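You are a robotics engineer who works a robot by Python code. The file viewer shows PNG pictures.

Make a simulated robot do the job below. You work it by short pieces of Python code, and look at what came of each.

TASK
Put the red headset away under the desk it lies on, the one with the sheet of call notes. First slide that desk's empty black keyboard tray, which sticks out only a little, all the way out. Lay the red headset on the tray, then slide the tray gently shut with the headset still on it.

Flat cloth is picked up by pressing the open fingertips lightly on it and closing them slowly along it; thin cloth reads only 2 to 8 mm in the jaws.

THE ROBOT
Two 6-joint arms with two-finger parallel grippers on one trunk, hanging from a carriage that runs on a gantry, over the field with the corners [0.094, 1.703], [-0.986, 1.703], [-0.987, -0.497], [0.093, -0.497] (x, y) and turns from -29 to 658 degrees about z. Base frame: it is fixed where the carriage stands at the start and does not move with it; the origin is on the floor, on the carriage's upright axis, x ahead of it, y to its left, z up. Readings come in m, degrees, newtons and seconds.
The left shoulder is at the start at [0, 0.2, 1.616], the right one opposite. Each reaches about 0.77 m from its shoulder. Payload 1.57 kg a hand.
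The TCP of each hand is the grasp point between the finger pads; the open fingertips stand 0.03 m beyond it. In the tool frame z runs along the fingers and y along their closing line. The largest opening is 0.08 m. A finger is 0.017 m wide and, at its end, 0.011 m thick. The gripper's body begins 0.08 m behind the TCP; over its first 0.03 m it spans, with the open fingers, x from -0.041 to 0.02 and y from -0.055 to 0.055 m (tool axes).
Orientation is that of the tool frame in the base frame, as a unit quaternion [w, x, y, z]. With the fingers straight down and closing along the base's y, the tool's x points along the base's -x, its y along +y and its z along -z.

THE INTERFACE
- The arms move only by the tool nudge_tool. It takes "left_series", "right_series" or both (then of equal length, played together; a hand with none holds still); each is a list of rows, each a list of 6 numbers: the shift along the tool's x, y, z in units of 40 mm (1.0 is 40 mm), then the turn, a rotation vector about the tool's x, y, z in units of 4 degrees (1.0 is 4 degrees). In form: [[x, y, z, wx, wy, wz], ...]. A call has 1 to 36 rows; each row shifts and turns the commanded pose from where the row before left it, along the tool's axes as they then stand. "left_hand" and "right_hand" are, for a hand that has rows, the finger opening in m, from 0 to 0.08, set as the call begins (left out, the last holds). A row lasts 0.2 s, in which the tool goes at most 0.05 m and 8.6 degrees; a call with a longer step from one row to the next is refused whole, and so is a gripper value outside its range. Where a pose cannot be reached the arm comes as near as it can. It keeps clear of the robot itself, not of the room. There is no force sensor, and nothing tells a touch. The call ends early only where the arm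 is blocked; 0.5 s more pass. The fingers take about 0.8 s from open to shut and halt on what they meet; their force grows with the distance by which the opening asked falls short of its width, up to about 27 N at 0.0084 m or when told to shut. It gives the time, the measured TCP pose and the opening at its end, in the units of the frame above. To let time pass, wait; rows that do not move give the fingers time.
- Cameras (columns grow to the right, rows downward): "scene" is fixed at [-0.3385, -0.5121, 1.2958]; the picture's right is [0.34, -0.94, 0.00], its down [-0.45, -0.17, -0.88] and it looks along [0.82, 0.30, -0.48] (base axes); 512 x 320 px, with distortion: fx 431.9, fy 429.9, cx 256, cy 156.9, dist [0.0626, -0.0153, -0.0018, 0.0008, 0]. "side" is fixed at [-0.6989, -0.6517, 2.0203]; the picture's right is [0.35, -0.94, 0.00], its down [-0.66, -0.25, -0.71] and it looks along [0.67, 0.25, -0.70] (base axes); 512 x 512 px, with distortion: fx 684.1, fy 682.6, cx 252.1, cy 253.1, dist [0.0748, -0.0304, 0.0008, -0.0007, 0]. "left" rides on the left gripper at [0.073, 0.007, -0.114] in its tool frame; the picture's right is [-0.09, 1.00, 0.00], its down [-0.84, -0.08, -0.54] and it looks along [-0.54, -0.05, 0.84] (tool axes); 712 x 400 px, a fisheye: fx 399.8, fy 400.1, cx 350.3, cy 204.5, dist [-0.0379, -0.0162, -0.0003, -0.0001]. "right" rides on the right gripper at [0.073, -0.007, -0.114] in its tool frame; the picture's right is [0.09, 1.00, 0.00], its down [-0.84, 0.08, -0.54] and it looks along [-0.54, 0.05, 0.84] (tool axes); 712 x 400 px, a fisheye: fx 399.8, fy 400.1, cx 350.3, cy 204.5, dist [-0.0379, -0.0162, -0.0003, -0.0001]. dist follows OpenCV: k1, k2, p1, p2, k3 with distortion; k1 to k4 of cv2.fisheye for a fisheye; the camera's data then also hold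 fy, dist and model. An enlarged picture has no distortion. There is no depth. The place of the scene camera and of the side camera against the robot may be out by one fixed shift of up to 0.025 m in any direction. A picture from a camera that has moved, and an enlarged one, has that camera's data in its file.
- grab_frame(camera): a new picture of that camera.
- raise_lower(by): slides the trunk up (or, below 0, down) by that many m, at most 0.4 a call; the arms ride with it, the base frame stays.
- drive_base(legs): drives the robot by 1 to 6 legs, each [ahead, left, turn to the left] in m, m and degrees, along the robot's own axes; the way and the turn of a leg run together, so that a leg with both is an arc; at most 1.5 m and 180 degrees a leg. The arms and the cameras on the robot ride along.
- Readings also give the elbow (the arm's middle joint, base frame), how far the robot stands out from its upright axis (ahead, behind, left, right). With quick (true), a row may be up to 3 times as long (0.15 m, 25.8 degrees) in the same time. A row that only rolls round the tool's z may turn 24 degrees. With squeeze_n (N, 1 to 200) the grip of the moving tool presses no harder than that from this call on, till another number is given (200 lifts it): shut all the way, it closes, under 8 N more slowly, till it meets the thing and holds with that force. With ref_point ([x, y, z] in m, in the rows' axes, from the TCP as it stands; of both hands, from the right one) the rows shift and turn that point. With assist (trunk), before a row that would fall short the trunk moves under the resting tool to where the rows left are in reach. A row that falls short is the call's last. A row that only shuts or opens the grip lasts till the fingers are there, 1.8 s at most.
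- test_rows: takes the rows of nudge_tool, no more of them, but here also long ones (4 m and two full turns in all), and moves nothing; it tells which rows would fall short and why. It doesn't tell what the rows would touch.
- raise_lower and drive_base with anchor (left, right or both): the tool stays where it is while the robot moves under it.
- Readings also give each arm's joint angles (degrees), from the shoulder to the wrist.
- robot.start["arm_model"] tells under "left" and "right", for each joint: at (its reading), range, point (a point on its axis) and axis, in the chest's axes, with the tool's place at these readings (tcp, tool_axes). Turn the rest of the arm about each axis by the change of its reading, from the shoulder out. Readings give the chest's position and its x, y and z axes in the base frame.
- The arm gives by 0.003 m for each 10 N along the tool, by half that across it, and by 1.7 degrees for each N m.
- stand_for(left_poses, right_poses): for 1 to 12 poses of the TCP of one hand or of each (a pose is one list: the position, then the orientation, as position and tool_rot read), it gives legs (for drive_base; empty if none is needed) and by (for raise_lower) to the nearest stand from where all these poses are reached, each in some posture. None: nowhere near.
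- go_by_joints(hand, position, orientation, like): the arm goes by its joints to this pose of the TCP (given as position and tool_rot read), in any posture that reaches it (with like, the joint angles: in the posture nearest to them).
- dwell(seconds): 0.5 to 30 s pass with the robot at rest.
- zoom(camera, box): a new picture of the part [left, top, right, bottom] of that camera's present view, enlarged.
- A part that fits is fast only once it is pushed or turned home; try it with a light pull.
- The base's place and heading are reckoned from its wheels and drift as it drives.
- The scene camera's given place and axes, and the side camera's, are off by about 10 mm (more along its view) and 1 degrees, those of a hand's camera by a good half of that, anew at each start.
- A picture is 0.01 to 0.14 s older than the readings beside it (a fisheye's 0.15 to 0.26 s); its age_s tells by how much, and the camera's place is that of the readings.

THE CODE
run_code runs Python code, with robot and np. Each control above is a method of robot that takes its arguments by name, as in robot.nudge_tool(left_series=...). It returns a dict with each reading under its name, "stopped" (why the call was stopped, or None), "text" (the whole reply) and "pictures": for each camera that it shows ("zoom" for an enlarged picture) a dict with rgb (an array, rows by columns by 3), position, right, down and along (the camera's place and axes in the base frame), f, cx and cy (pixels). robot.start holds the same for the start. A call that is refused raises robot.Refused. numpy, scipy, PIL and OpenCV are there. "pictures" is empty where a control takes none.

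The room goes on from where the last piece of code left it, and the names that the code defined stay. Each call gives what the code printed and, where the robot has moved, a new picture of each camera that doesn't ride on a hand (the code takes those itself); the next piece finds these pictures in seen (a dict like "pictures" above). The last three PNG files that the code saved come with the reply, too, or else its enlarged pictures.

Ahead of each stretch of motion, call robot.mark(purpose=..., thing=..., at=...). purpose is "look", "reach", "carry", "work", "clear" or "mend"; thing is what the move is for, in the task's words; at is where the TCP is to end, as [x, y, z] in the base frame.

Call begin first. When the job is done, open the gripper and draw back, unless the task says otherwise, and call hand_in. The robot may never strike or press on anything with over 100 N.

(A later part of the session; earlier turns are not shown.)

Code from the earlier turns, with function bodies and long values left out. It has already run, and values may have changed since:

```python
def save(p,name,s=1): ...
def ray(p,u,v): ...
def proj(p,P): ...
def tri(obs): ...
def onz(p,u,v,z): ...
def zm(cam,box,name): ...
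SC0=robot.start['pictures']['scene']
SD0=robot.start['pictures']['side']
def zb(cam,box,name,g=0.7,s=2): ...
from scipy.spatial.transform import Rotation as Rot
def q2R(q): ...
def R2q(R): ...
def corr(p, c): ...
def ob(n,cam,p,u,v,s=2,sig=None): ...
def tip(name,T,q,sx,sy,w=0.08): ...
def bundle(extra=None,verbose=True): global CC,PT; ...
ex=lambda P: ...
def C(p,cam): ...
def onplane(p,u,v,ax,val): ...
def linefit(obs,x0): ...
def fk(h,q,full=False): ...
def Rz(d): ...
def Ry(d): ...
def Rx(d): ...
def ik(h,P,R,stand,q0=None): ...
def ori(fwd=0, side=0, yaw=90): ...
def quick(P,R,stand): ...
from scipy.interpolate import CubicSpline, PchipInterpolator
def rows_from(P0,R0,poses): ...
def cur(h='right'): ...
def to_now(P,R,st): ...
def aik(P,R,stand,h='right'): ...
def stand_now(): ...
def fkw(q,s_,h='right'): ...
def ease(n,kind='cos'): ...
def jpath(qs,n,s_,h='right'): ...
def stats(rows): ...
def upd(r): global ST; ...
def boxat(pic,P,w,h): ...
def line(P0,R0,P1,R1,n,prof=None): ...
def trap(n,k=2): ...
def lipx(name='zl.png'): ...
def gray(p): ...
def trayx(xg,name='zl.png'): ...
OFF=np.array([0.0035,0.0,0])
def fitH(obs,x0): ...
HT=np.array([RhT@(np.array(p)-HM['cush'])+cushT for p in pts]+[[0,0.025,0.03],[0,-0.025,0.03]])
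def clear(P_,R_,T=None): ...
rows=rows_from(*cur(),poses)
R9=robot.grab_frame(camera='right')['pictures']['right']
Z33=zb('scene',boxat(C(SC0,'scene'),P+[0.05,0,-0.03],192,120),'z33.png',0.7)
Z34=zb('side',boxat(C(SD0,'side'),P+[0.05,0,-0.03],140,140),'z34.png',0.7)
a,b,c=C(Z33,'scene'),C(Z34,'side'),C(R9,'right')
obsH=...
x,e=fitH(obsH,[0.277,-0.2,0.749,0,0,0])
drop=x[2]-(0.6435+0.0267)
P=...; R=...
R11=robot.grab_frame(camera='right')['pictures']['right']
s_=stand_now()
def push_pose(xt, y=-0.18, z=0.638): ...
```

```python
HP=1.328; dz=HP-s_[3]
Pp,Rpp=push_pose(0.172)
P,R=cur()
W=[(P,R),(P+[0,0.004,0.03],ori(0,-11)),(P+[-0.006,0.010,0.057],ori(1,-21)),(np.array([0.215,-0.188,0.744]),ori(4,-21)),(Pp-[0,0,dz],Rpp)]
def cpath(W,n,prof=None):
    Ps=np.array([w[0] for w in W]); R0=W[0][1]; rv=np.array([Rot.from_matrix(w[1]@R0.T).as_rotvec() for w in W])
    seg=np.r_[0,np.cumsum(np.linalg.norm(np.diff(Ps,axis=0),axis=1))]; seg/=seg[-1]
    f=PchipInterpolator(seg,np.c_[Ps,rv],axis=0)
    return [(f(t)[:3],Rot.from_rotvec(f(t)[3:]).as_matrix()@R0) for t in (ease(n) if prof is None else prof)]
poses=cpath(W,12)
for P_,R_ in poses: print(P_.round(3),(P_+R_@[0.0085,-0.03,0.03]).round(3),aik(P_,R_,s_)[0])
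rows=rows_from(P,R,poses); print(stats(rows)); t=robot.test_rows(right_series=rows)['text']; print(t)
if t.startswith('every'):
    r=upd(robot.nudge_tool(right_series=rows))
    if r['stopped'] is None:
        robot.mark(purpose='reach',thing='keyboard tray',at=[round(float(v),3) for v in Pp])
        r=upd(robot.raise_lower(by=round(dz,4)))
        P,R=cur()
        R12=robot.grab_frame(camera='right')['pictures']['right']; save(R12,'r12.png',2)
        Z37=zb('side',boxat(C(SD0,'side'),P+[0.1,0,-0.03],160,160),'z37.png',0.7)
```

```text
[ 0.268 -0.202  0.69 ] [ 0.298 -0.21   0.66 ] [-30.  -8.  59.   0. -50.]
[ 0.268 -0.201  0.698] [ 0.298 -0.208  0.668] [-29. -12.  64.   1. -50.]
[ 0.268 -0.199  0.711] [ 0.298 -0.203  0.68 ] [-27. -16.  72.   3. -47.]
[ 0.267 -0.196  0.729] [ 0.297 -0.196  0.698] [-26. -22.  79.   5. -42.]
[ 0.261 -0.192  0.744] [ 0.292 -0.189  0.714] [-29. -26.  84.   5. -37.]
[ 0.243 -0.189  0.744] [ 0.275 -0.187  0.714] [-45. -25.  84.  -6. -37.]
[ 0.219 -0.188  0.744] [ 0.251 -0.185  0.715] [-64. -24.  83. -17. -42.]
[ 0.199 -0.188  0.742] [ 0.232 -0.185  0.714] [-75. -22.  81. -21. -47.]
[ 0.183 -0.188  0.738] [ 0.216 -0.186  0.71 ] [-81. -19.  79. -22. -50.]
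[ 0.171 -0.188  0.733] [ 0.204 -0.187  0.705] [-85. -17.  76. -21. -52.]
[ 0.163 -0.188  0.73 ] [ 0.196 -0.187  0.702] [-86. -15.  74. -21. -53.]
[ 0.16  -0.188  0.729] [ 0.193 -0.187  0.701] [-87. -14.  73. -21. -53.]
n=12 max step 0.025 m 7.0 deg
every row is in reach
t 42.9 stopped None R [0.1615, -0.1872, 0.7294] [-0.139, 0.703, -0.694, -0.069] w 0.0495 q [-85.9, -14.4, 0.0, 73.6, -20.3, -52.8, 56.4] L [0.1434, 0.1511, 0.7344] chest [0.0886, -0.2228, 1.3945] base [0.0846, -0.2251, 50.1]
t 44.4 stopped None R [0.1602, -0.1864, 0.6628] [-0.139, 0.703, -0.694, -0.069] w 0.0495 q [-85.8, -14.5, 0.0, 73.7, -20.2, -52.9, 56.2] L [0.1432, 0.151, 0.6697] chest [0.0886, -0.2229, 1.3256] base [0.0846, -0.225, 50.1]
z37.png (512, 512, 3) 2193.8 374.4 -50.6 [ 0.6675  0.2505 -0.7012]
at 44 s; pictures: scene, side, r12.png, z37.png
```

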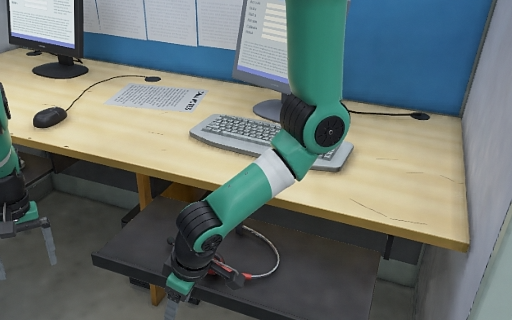

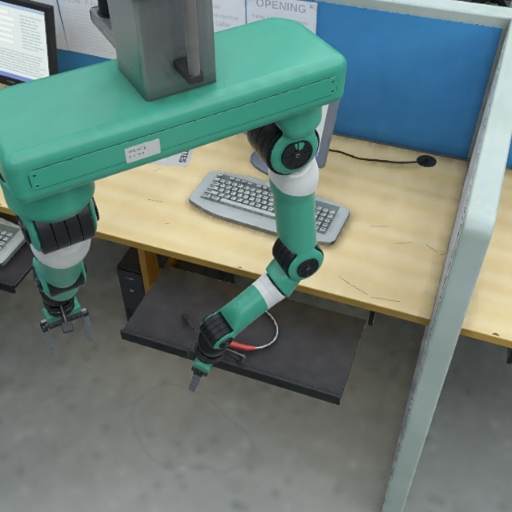

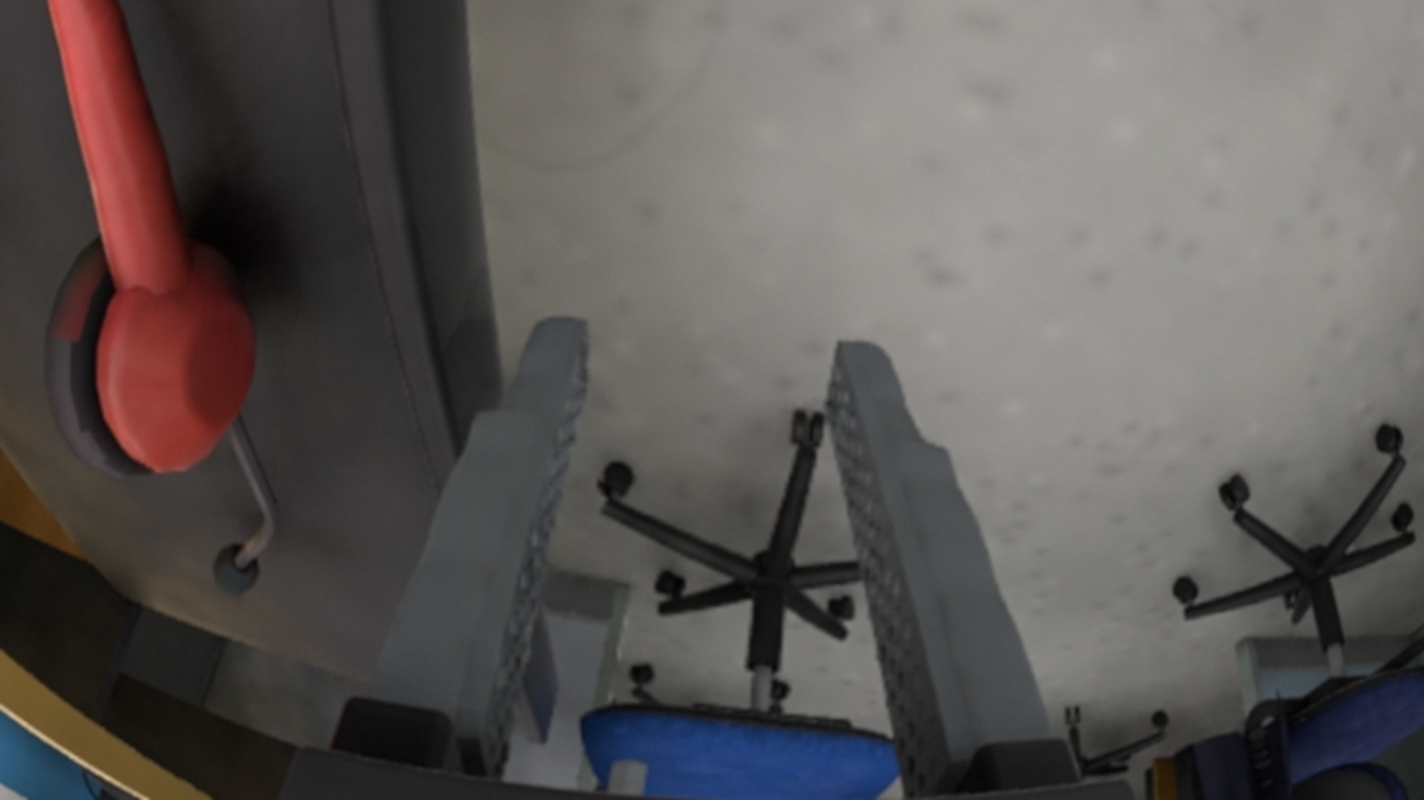

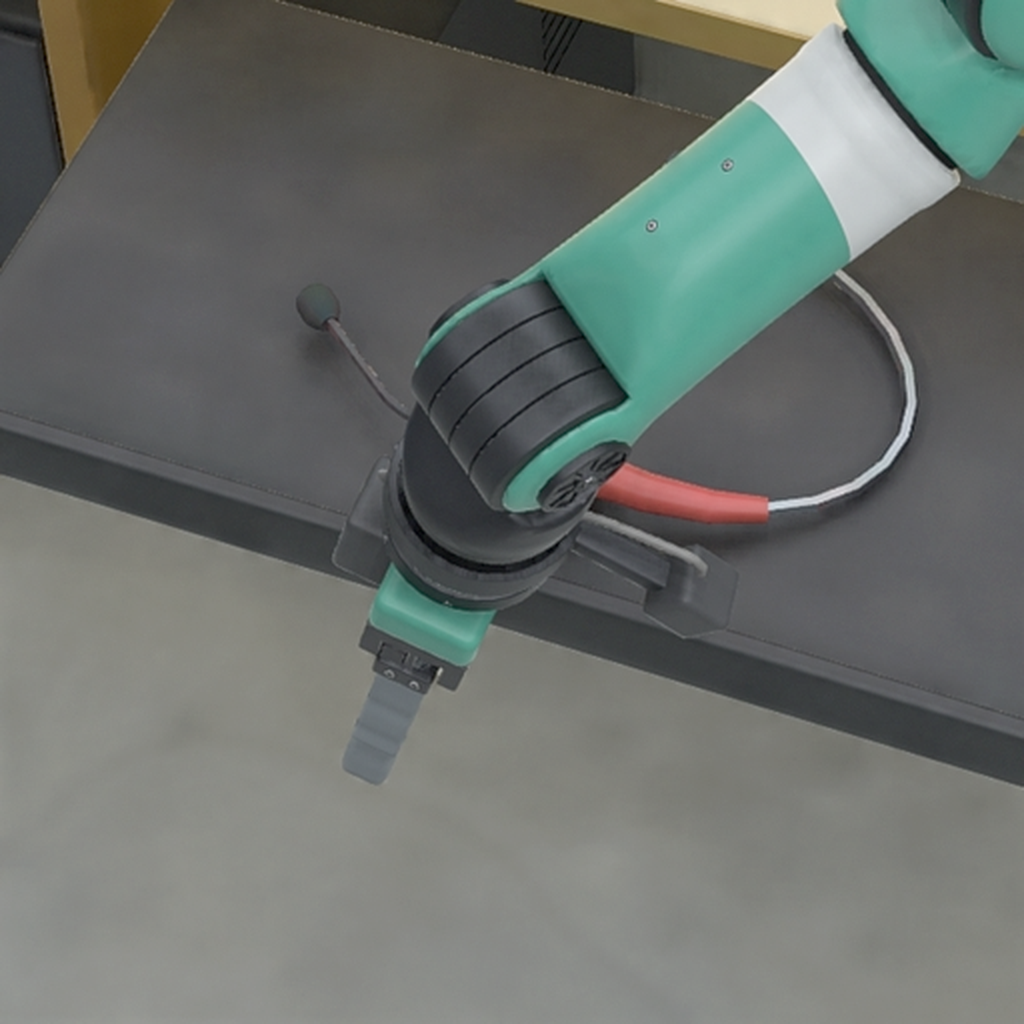

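```python
robot.mark(purpose='work',thing='keyboard tray',at=[0.44,-0.183,0.65])
s_=stand_now()
v=np.ones(29); v[:5]=[0.2,0.4,0.6,0.75,0.9]; v[-3:]=[0.75,0.5,0.25]; prof=np.cumsum(v)/v.sum()
poses=[push_pose(0.172+(0.425-0.172)*t) for t in prof]
rows=rows_from(*cur(),poses); print(stats(rows)); t=robot.test_rows(right_series=rows)['text']; print(t)
if t.startswith('every'):
    r=upd(robot.nudge_tool(right_series=rows,right_hand=0.0))
    P,R=cur(); print('lag',(poses[-1][0]-P).round(4))
    tx,sc=trayx(0.43); print(tx,sc)
    R13=robot.grab_frame(camera='right')['pictures']['right']; save(R13,'r13.png',2)
    Z38=zb('scene',[120,160,400,300],'z38.png',0.6)
```

```text
n=29 max step 0.010 m 1.7 deg
every row is in reach
t 50.7 stopped None R [0.3992, -0.1853, 0.6502] [-0.321, 0.676, -0.631, 0.205] w 0.0 q [-37.4, -2.2, 0.0, 36.7, -71.2, -45.3, 51.0] L [0.1429, 0.1502, 0.6692] chest [0.088, -0.2224, 1.327] base [0.0846, -0.2251, 50.1]
lag [0.0008 0.0005 0.0006]
[ 0.435  -0.5178  0.6528] 0.96
z38.png (320, 512, 3) 794.7 248.9 25.4 [ 0.822   0.3016 -0.483 ]
at 51 s; pictures: scene, side, zl.png, r13.png, z38.png
```

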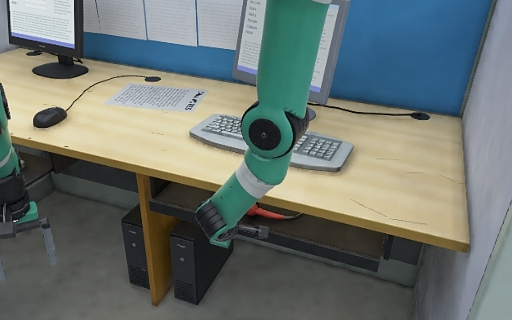

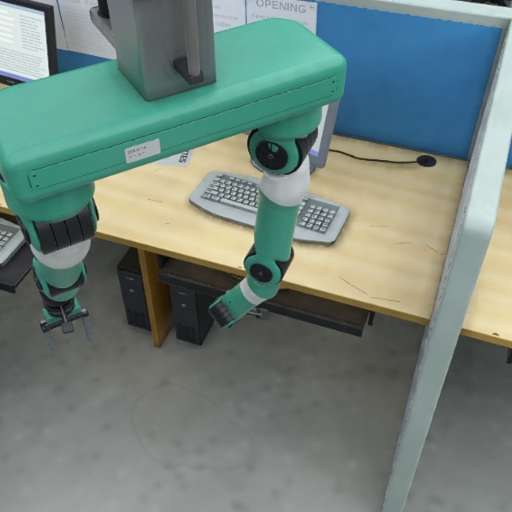

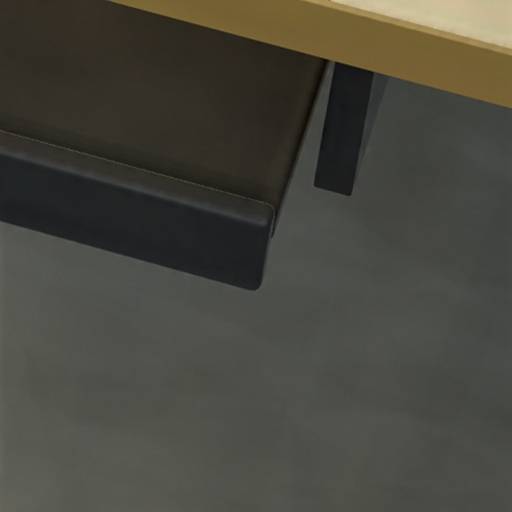

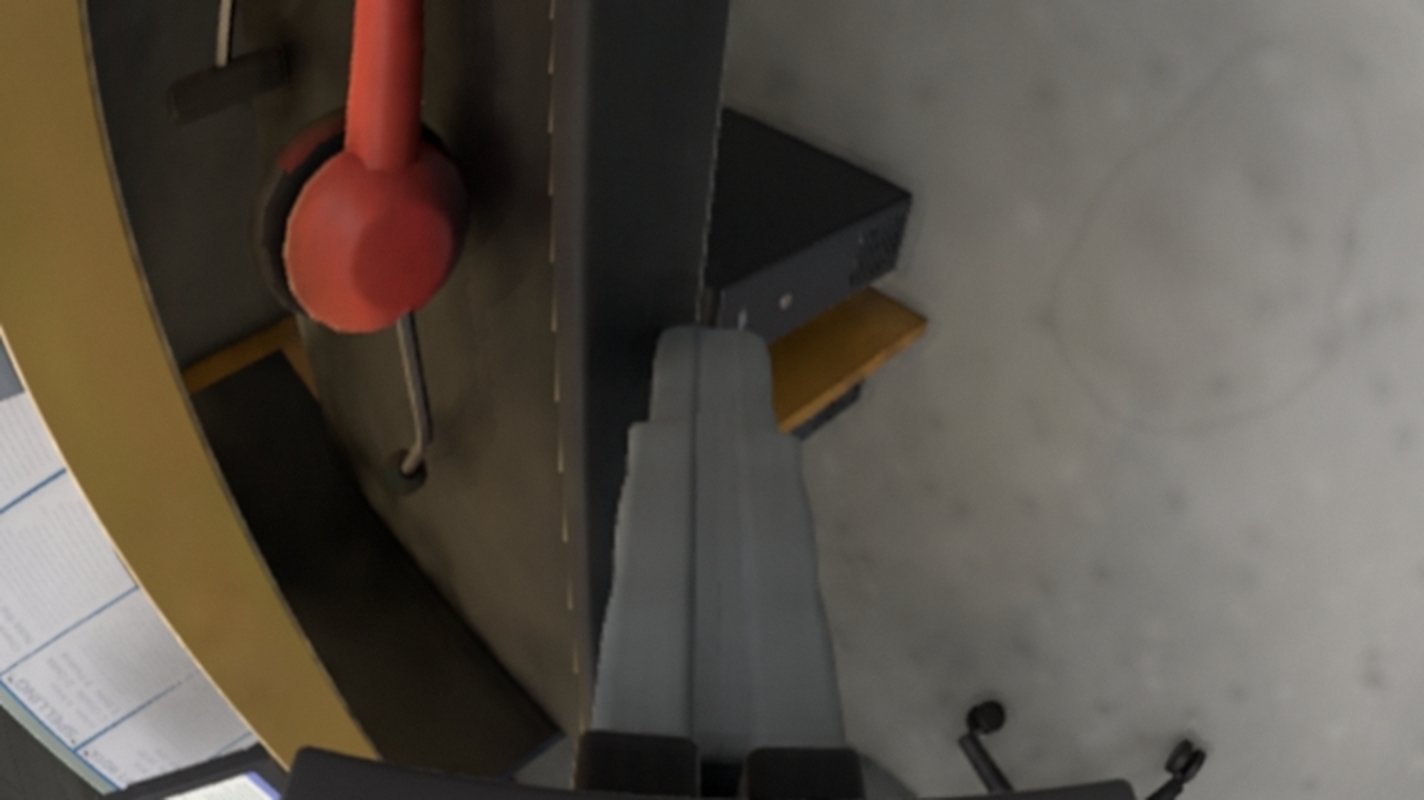

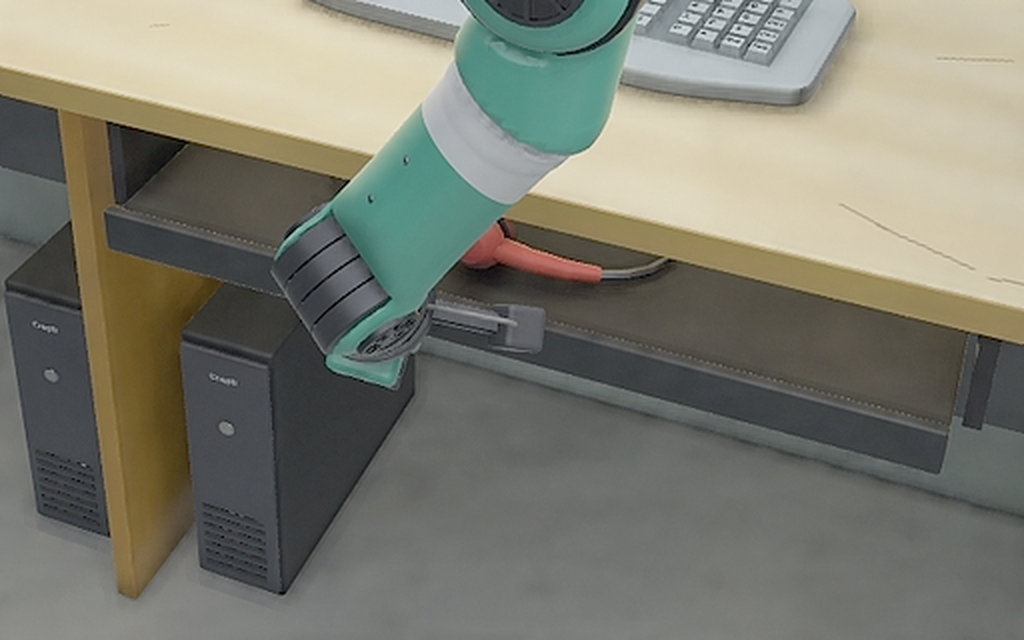

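```python
CMDX=cur()[0][0]; TEMP=gray(robot.zoom(camera='side',box=boxat(C(SD0,'side'),[0.43,-0.518,0.64],60,60))['pictures']['zoom'])
pz=robot.zoom(camera='side',box=boxat(C(SD0,'side'),[0.43,-0.518,0.64],60,60))['pictures']['zoom']
uv=proj(C(pz,'side'),tx)[0]; TEMP=gray(pz)[185:305,190:285]; TREF=(uv[0]-190,uv[1]-185)
for i in range(5):
    P,R=cur()
    d=R.T@np.array([0.010,0,0])/0.04
    r=upd(robot.nudge_tool(right_series=[list(d*k)+[0,0,0] for k in (0.33,0.34,0.33)])); CMDX+=0.010
    P2,R2_=cur(); t2,sc=trayx(tx[0]+0.005)
    mv=t2[0]-tx[0]; tx=t2
    print(i,'hand moved',(P2-P).round(4),'tray moved',round(mv,4),t2,sc,'lag',round(CMDX-P2[0],4))
    if mv<0.0075 or r['stopped'] or sc<0.8: break
R14=robot.grab_frame(camera='right')['pictures']['right']; save(R14,'r14.png',2)
```

```text
t 51.6 stopped None R [0.4098, -0.1857, 0.6506] [-0.321, 0.677, -0.63, 0.204] w 0.0 q [-32.7, -2.2, 0.0, 36.8, -74.2, -42.7, 49.7] L [0.1432, 0.1502, 0.6691] chest [0.0882, -0.2225, 1.327] base [0.0846, -0.2251, 50.1]
0 hand moved [ 0.0106 -0.0004  0.0004] tray moved 0.0105 [ 0.4455 -0.5179  0.6528] 0.99 lag -0.0006
t 52.8 stopped None R [0.4197, -0.1859, 0.6511] [-0.321, 0.677, -0.63, 0.204] w 0.0 q [-28.3, -1.9, 0.0, 36.5, -77.1, -40.3, 48.7] L [0.1429, 0.1504, 0.6692] chest [0.0881, -0.2224, 1.327] base [0.0845, -0.2251, 50.1]
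1 hand moved [ 0.0099 -0.0002  0.0005] tray moved 0.0096 [ 0.4551 -0.5178  0.6528] 0.99 lag -0.0005
t 53.7 stopped None R [0.424, -0.184, 0.6504] [-0.321, 0.677, -0.63, 0.204] w 0.0 q [-25.2, -1.7, 0.0, 36.5, -79.0, -38.6, 47.8] L [0.1392, 0.1505, 0.6694] chest [0.0861, -0.2229, 1.3278] base [0.0844, -0.2251, 50.1]
2 hand moved [ 0.0043  0.0019 -0.0007] tray moved 0.0047 [ 0.4598 -0.5178  0.6528] 0.99 lag 0.0052
at 54 s; pictures: scene, side, zl.png, r14.png
```

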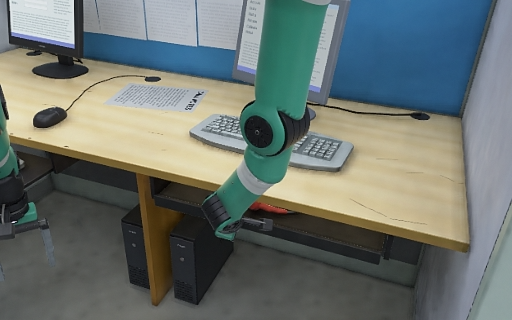

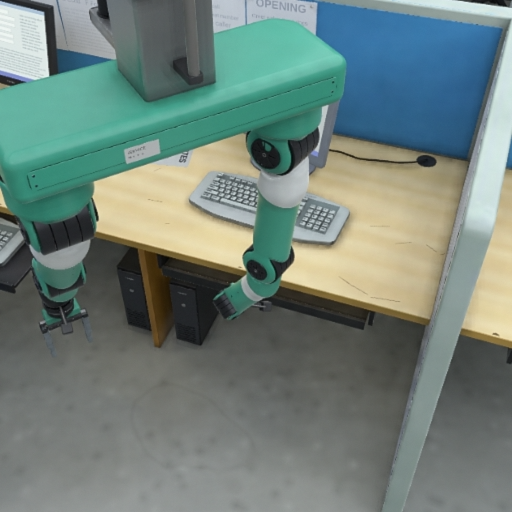

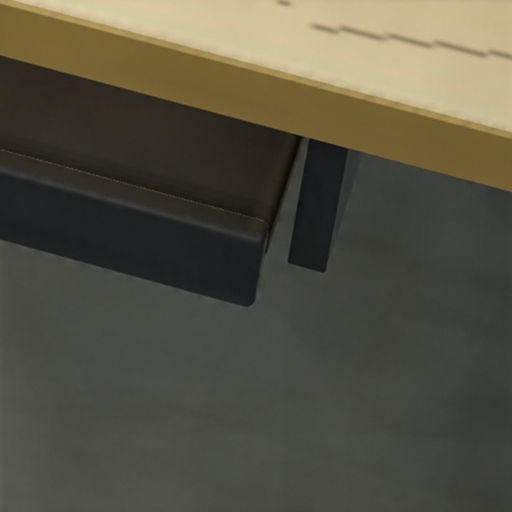

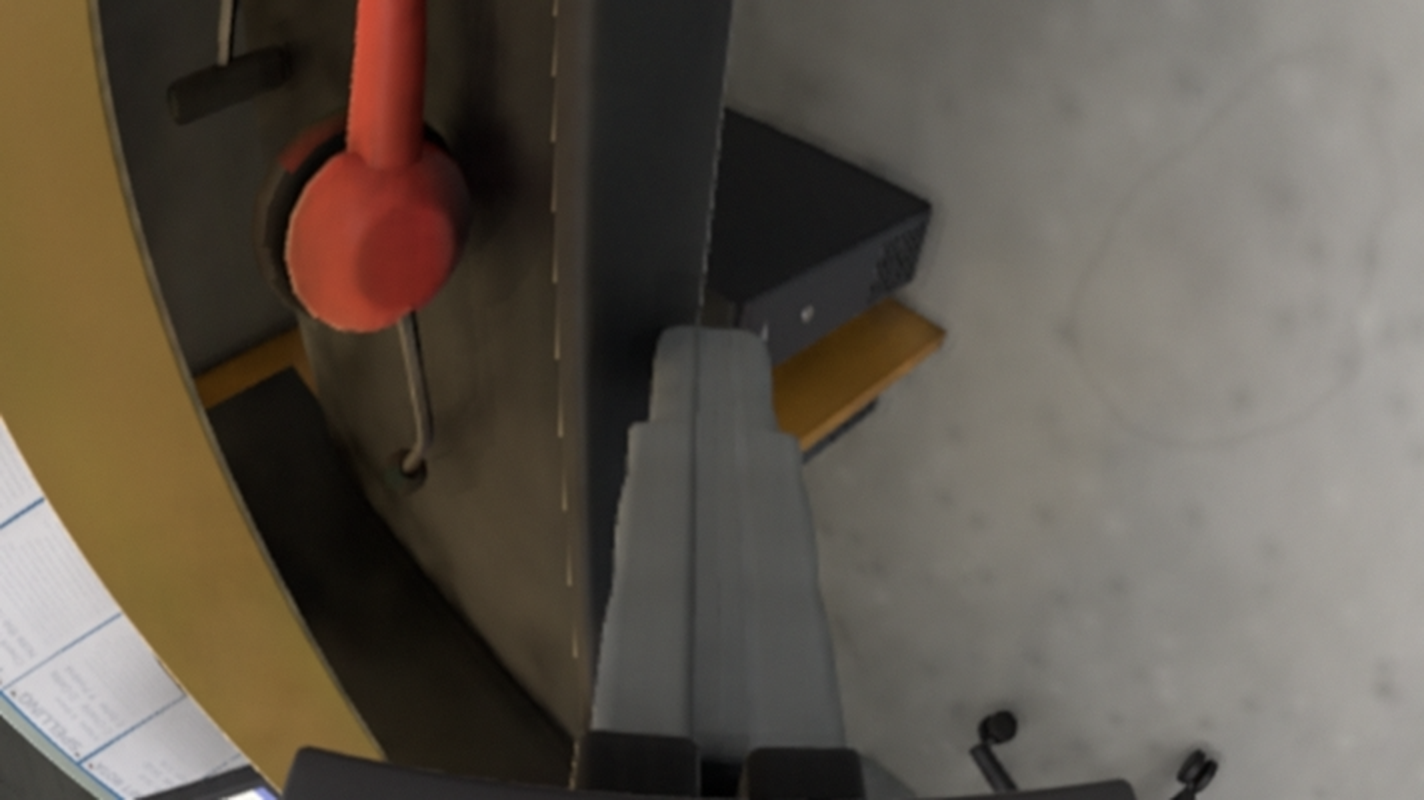

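```python
robot.mark(purpose='clear',thing='keyboard tray',at=[0.29,-0.18,0.665])
s_=stand_now(); P,R=cur()
P1,R1_=np.array([0.378,-0.184,0.653]),ori(40,-11)
P2,R2_=np.array([0.29,-0.18,0.665]),ori(26,-18)
print(aik(P1,R1_,s_),aik(P2,R2_,s_))
p1=line(P,R,P1,R1_,3); p2=line(P1,R1_,P2,R2_,6)
t=robot.test_rows(right_series=rows_from(P,R,p1+p2))['text']; print(t)
if t.startswith('every'):
    r=upd(robot.nudge_tool(right_series=rows_from(P,R,p1)))
    P,R=cur()
    r=upd(robot.nudge_tool(right_series=rows_from(P,R,line(P,R,P2,R2_,6)),right_hand=0.08))
    print(trayx(0.46))
    R15=robot.grab_frame(camera='right')['pictures']['right']; save(R15,'r15.png',2)
    Z39=zb('scene',[120,100,480,320],'z39.png',0.7)
    L2p=robot.grab_frame(camera='left')['pictures']['left']; save(L2p,'l2.png',2)
```

```text
(array([-41.,  -7.,  47., -61., -46.]), np.float64(0.521)) (array([-63., -17.,  69., -40., -51.]), np.float64(0.483))
every row is in reach
t 54.8 stopped None R [0.3837, -0.1846, 0.6542] [-0.307, 0.682, -0.638, 0.182] w 0.0 q [-40.1, -6.6, 0.0, 46.8, -62.1, -46.2, 43.5] L [0.1429, 0.15, 0.6712] chest [0.0883, -0.223, 1.3266] base [0.0846, -0.2251, 50.1]
t 56.3 stopped None R [0.2914, -0.1792, 0.6644] [-0.263, 0.707, -0.654, 0.05] w 0.0798 q [-63.2, -16.6, 0.0, 69.0, -39.8, -51.9, 43.7] L [0.143, 0.15, 0.6712] chest [0.0883, -0.223, 1.3266] base [0.0846, -0.2251, 50.1]
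(array([ 0.4598, -0.5178,  0.6528]), 0.99)
z39.png (320, 512, 3) 621.9 194.7 84.5 [ 0.822   0.3016 -0.483 ]
at 56 s; pictures: scene, side, r15.png, z39.png, l2.png
```

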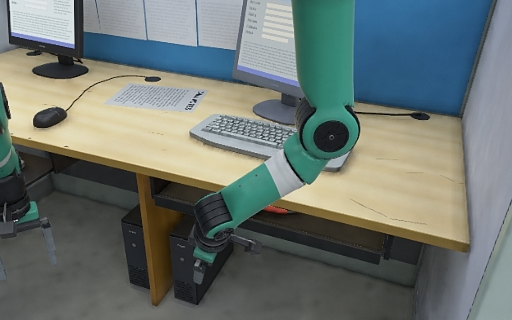

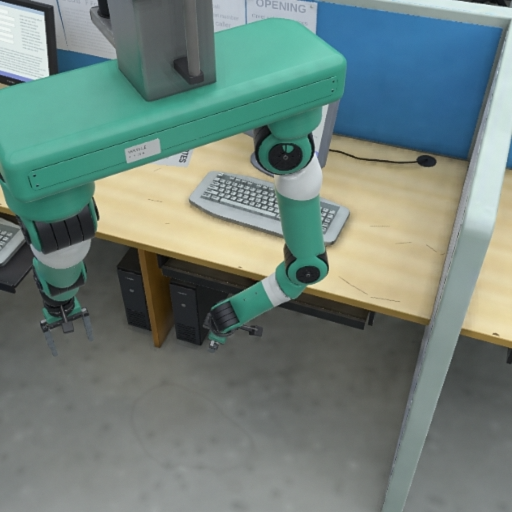

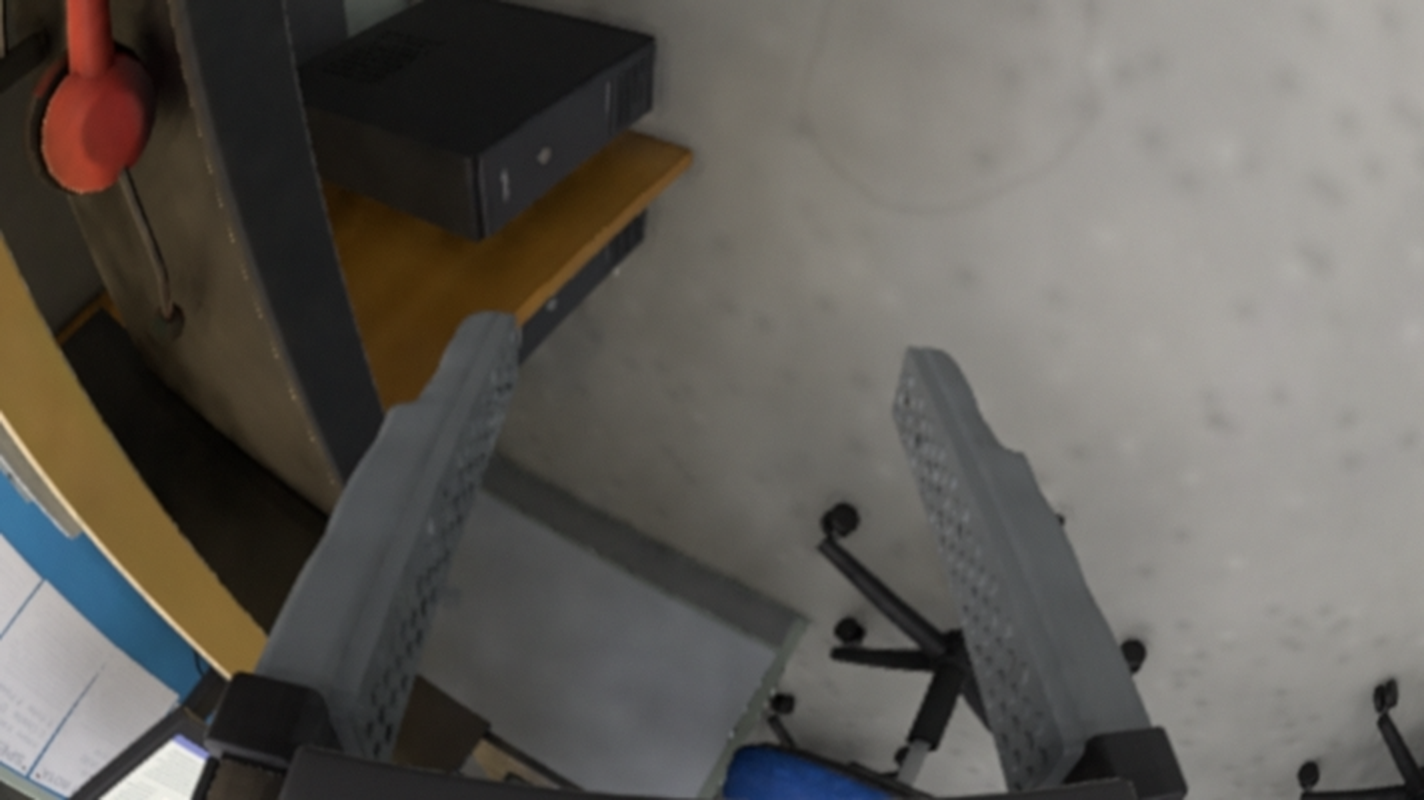

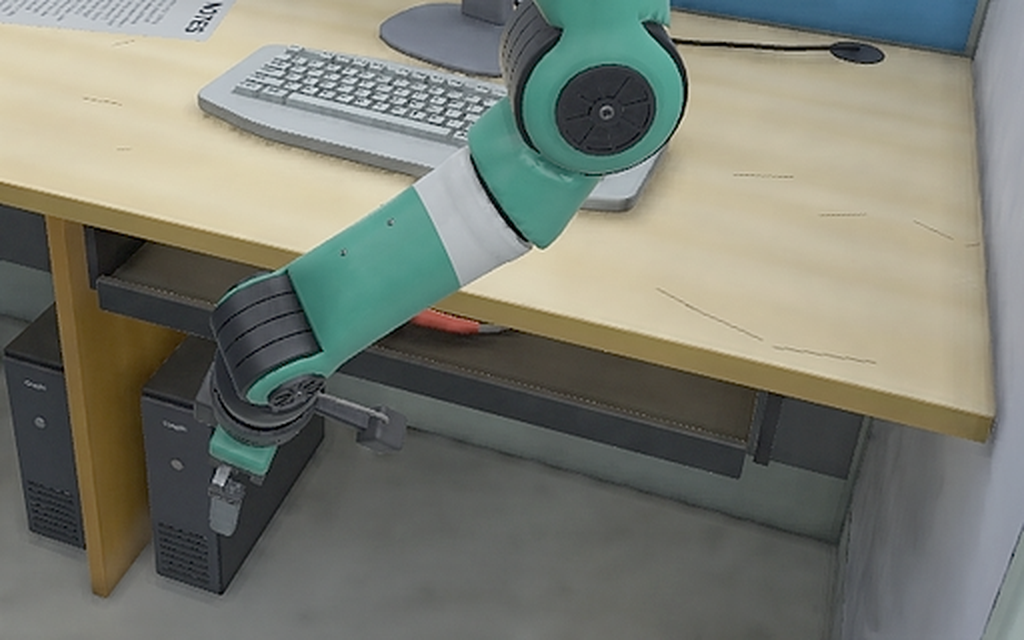

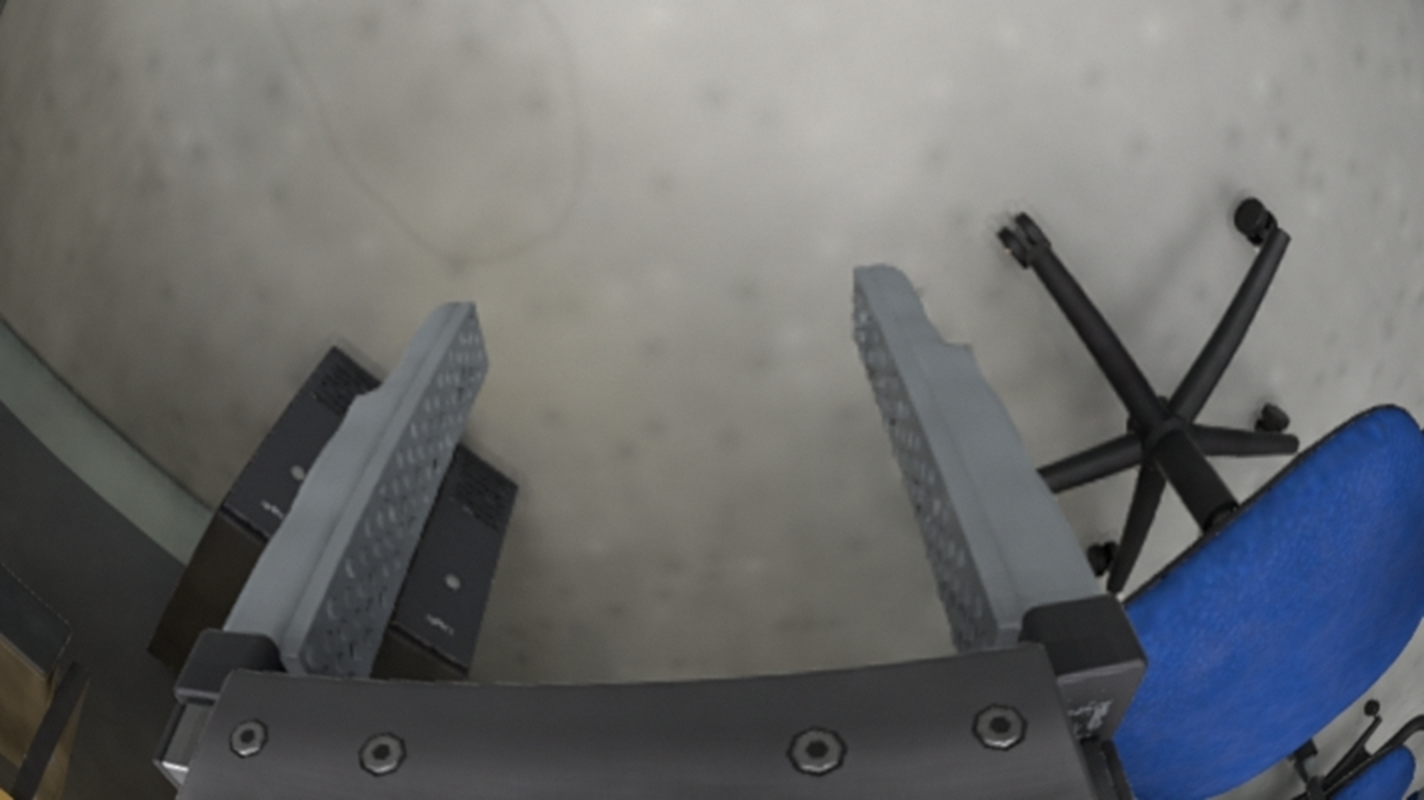

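Request:
hand_in()

```text
Handed in.
```

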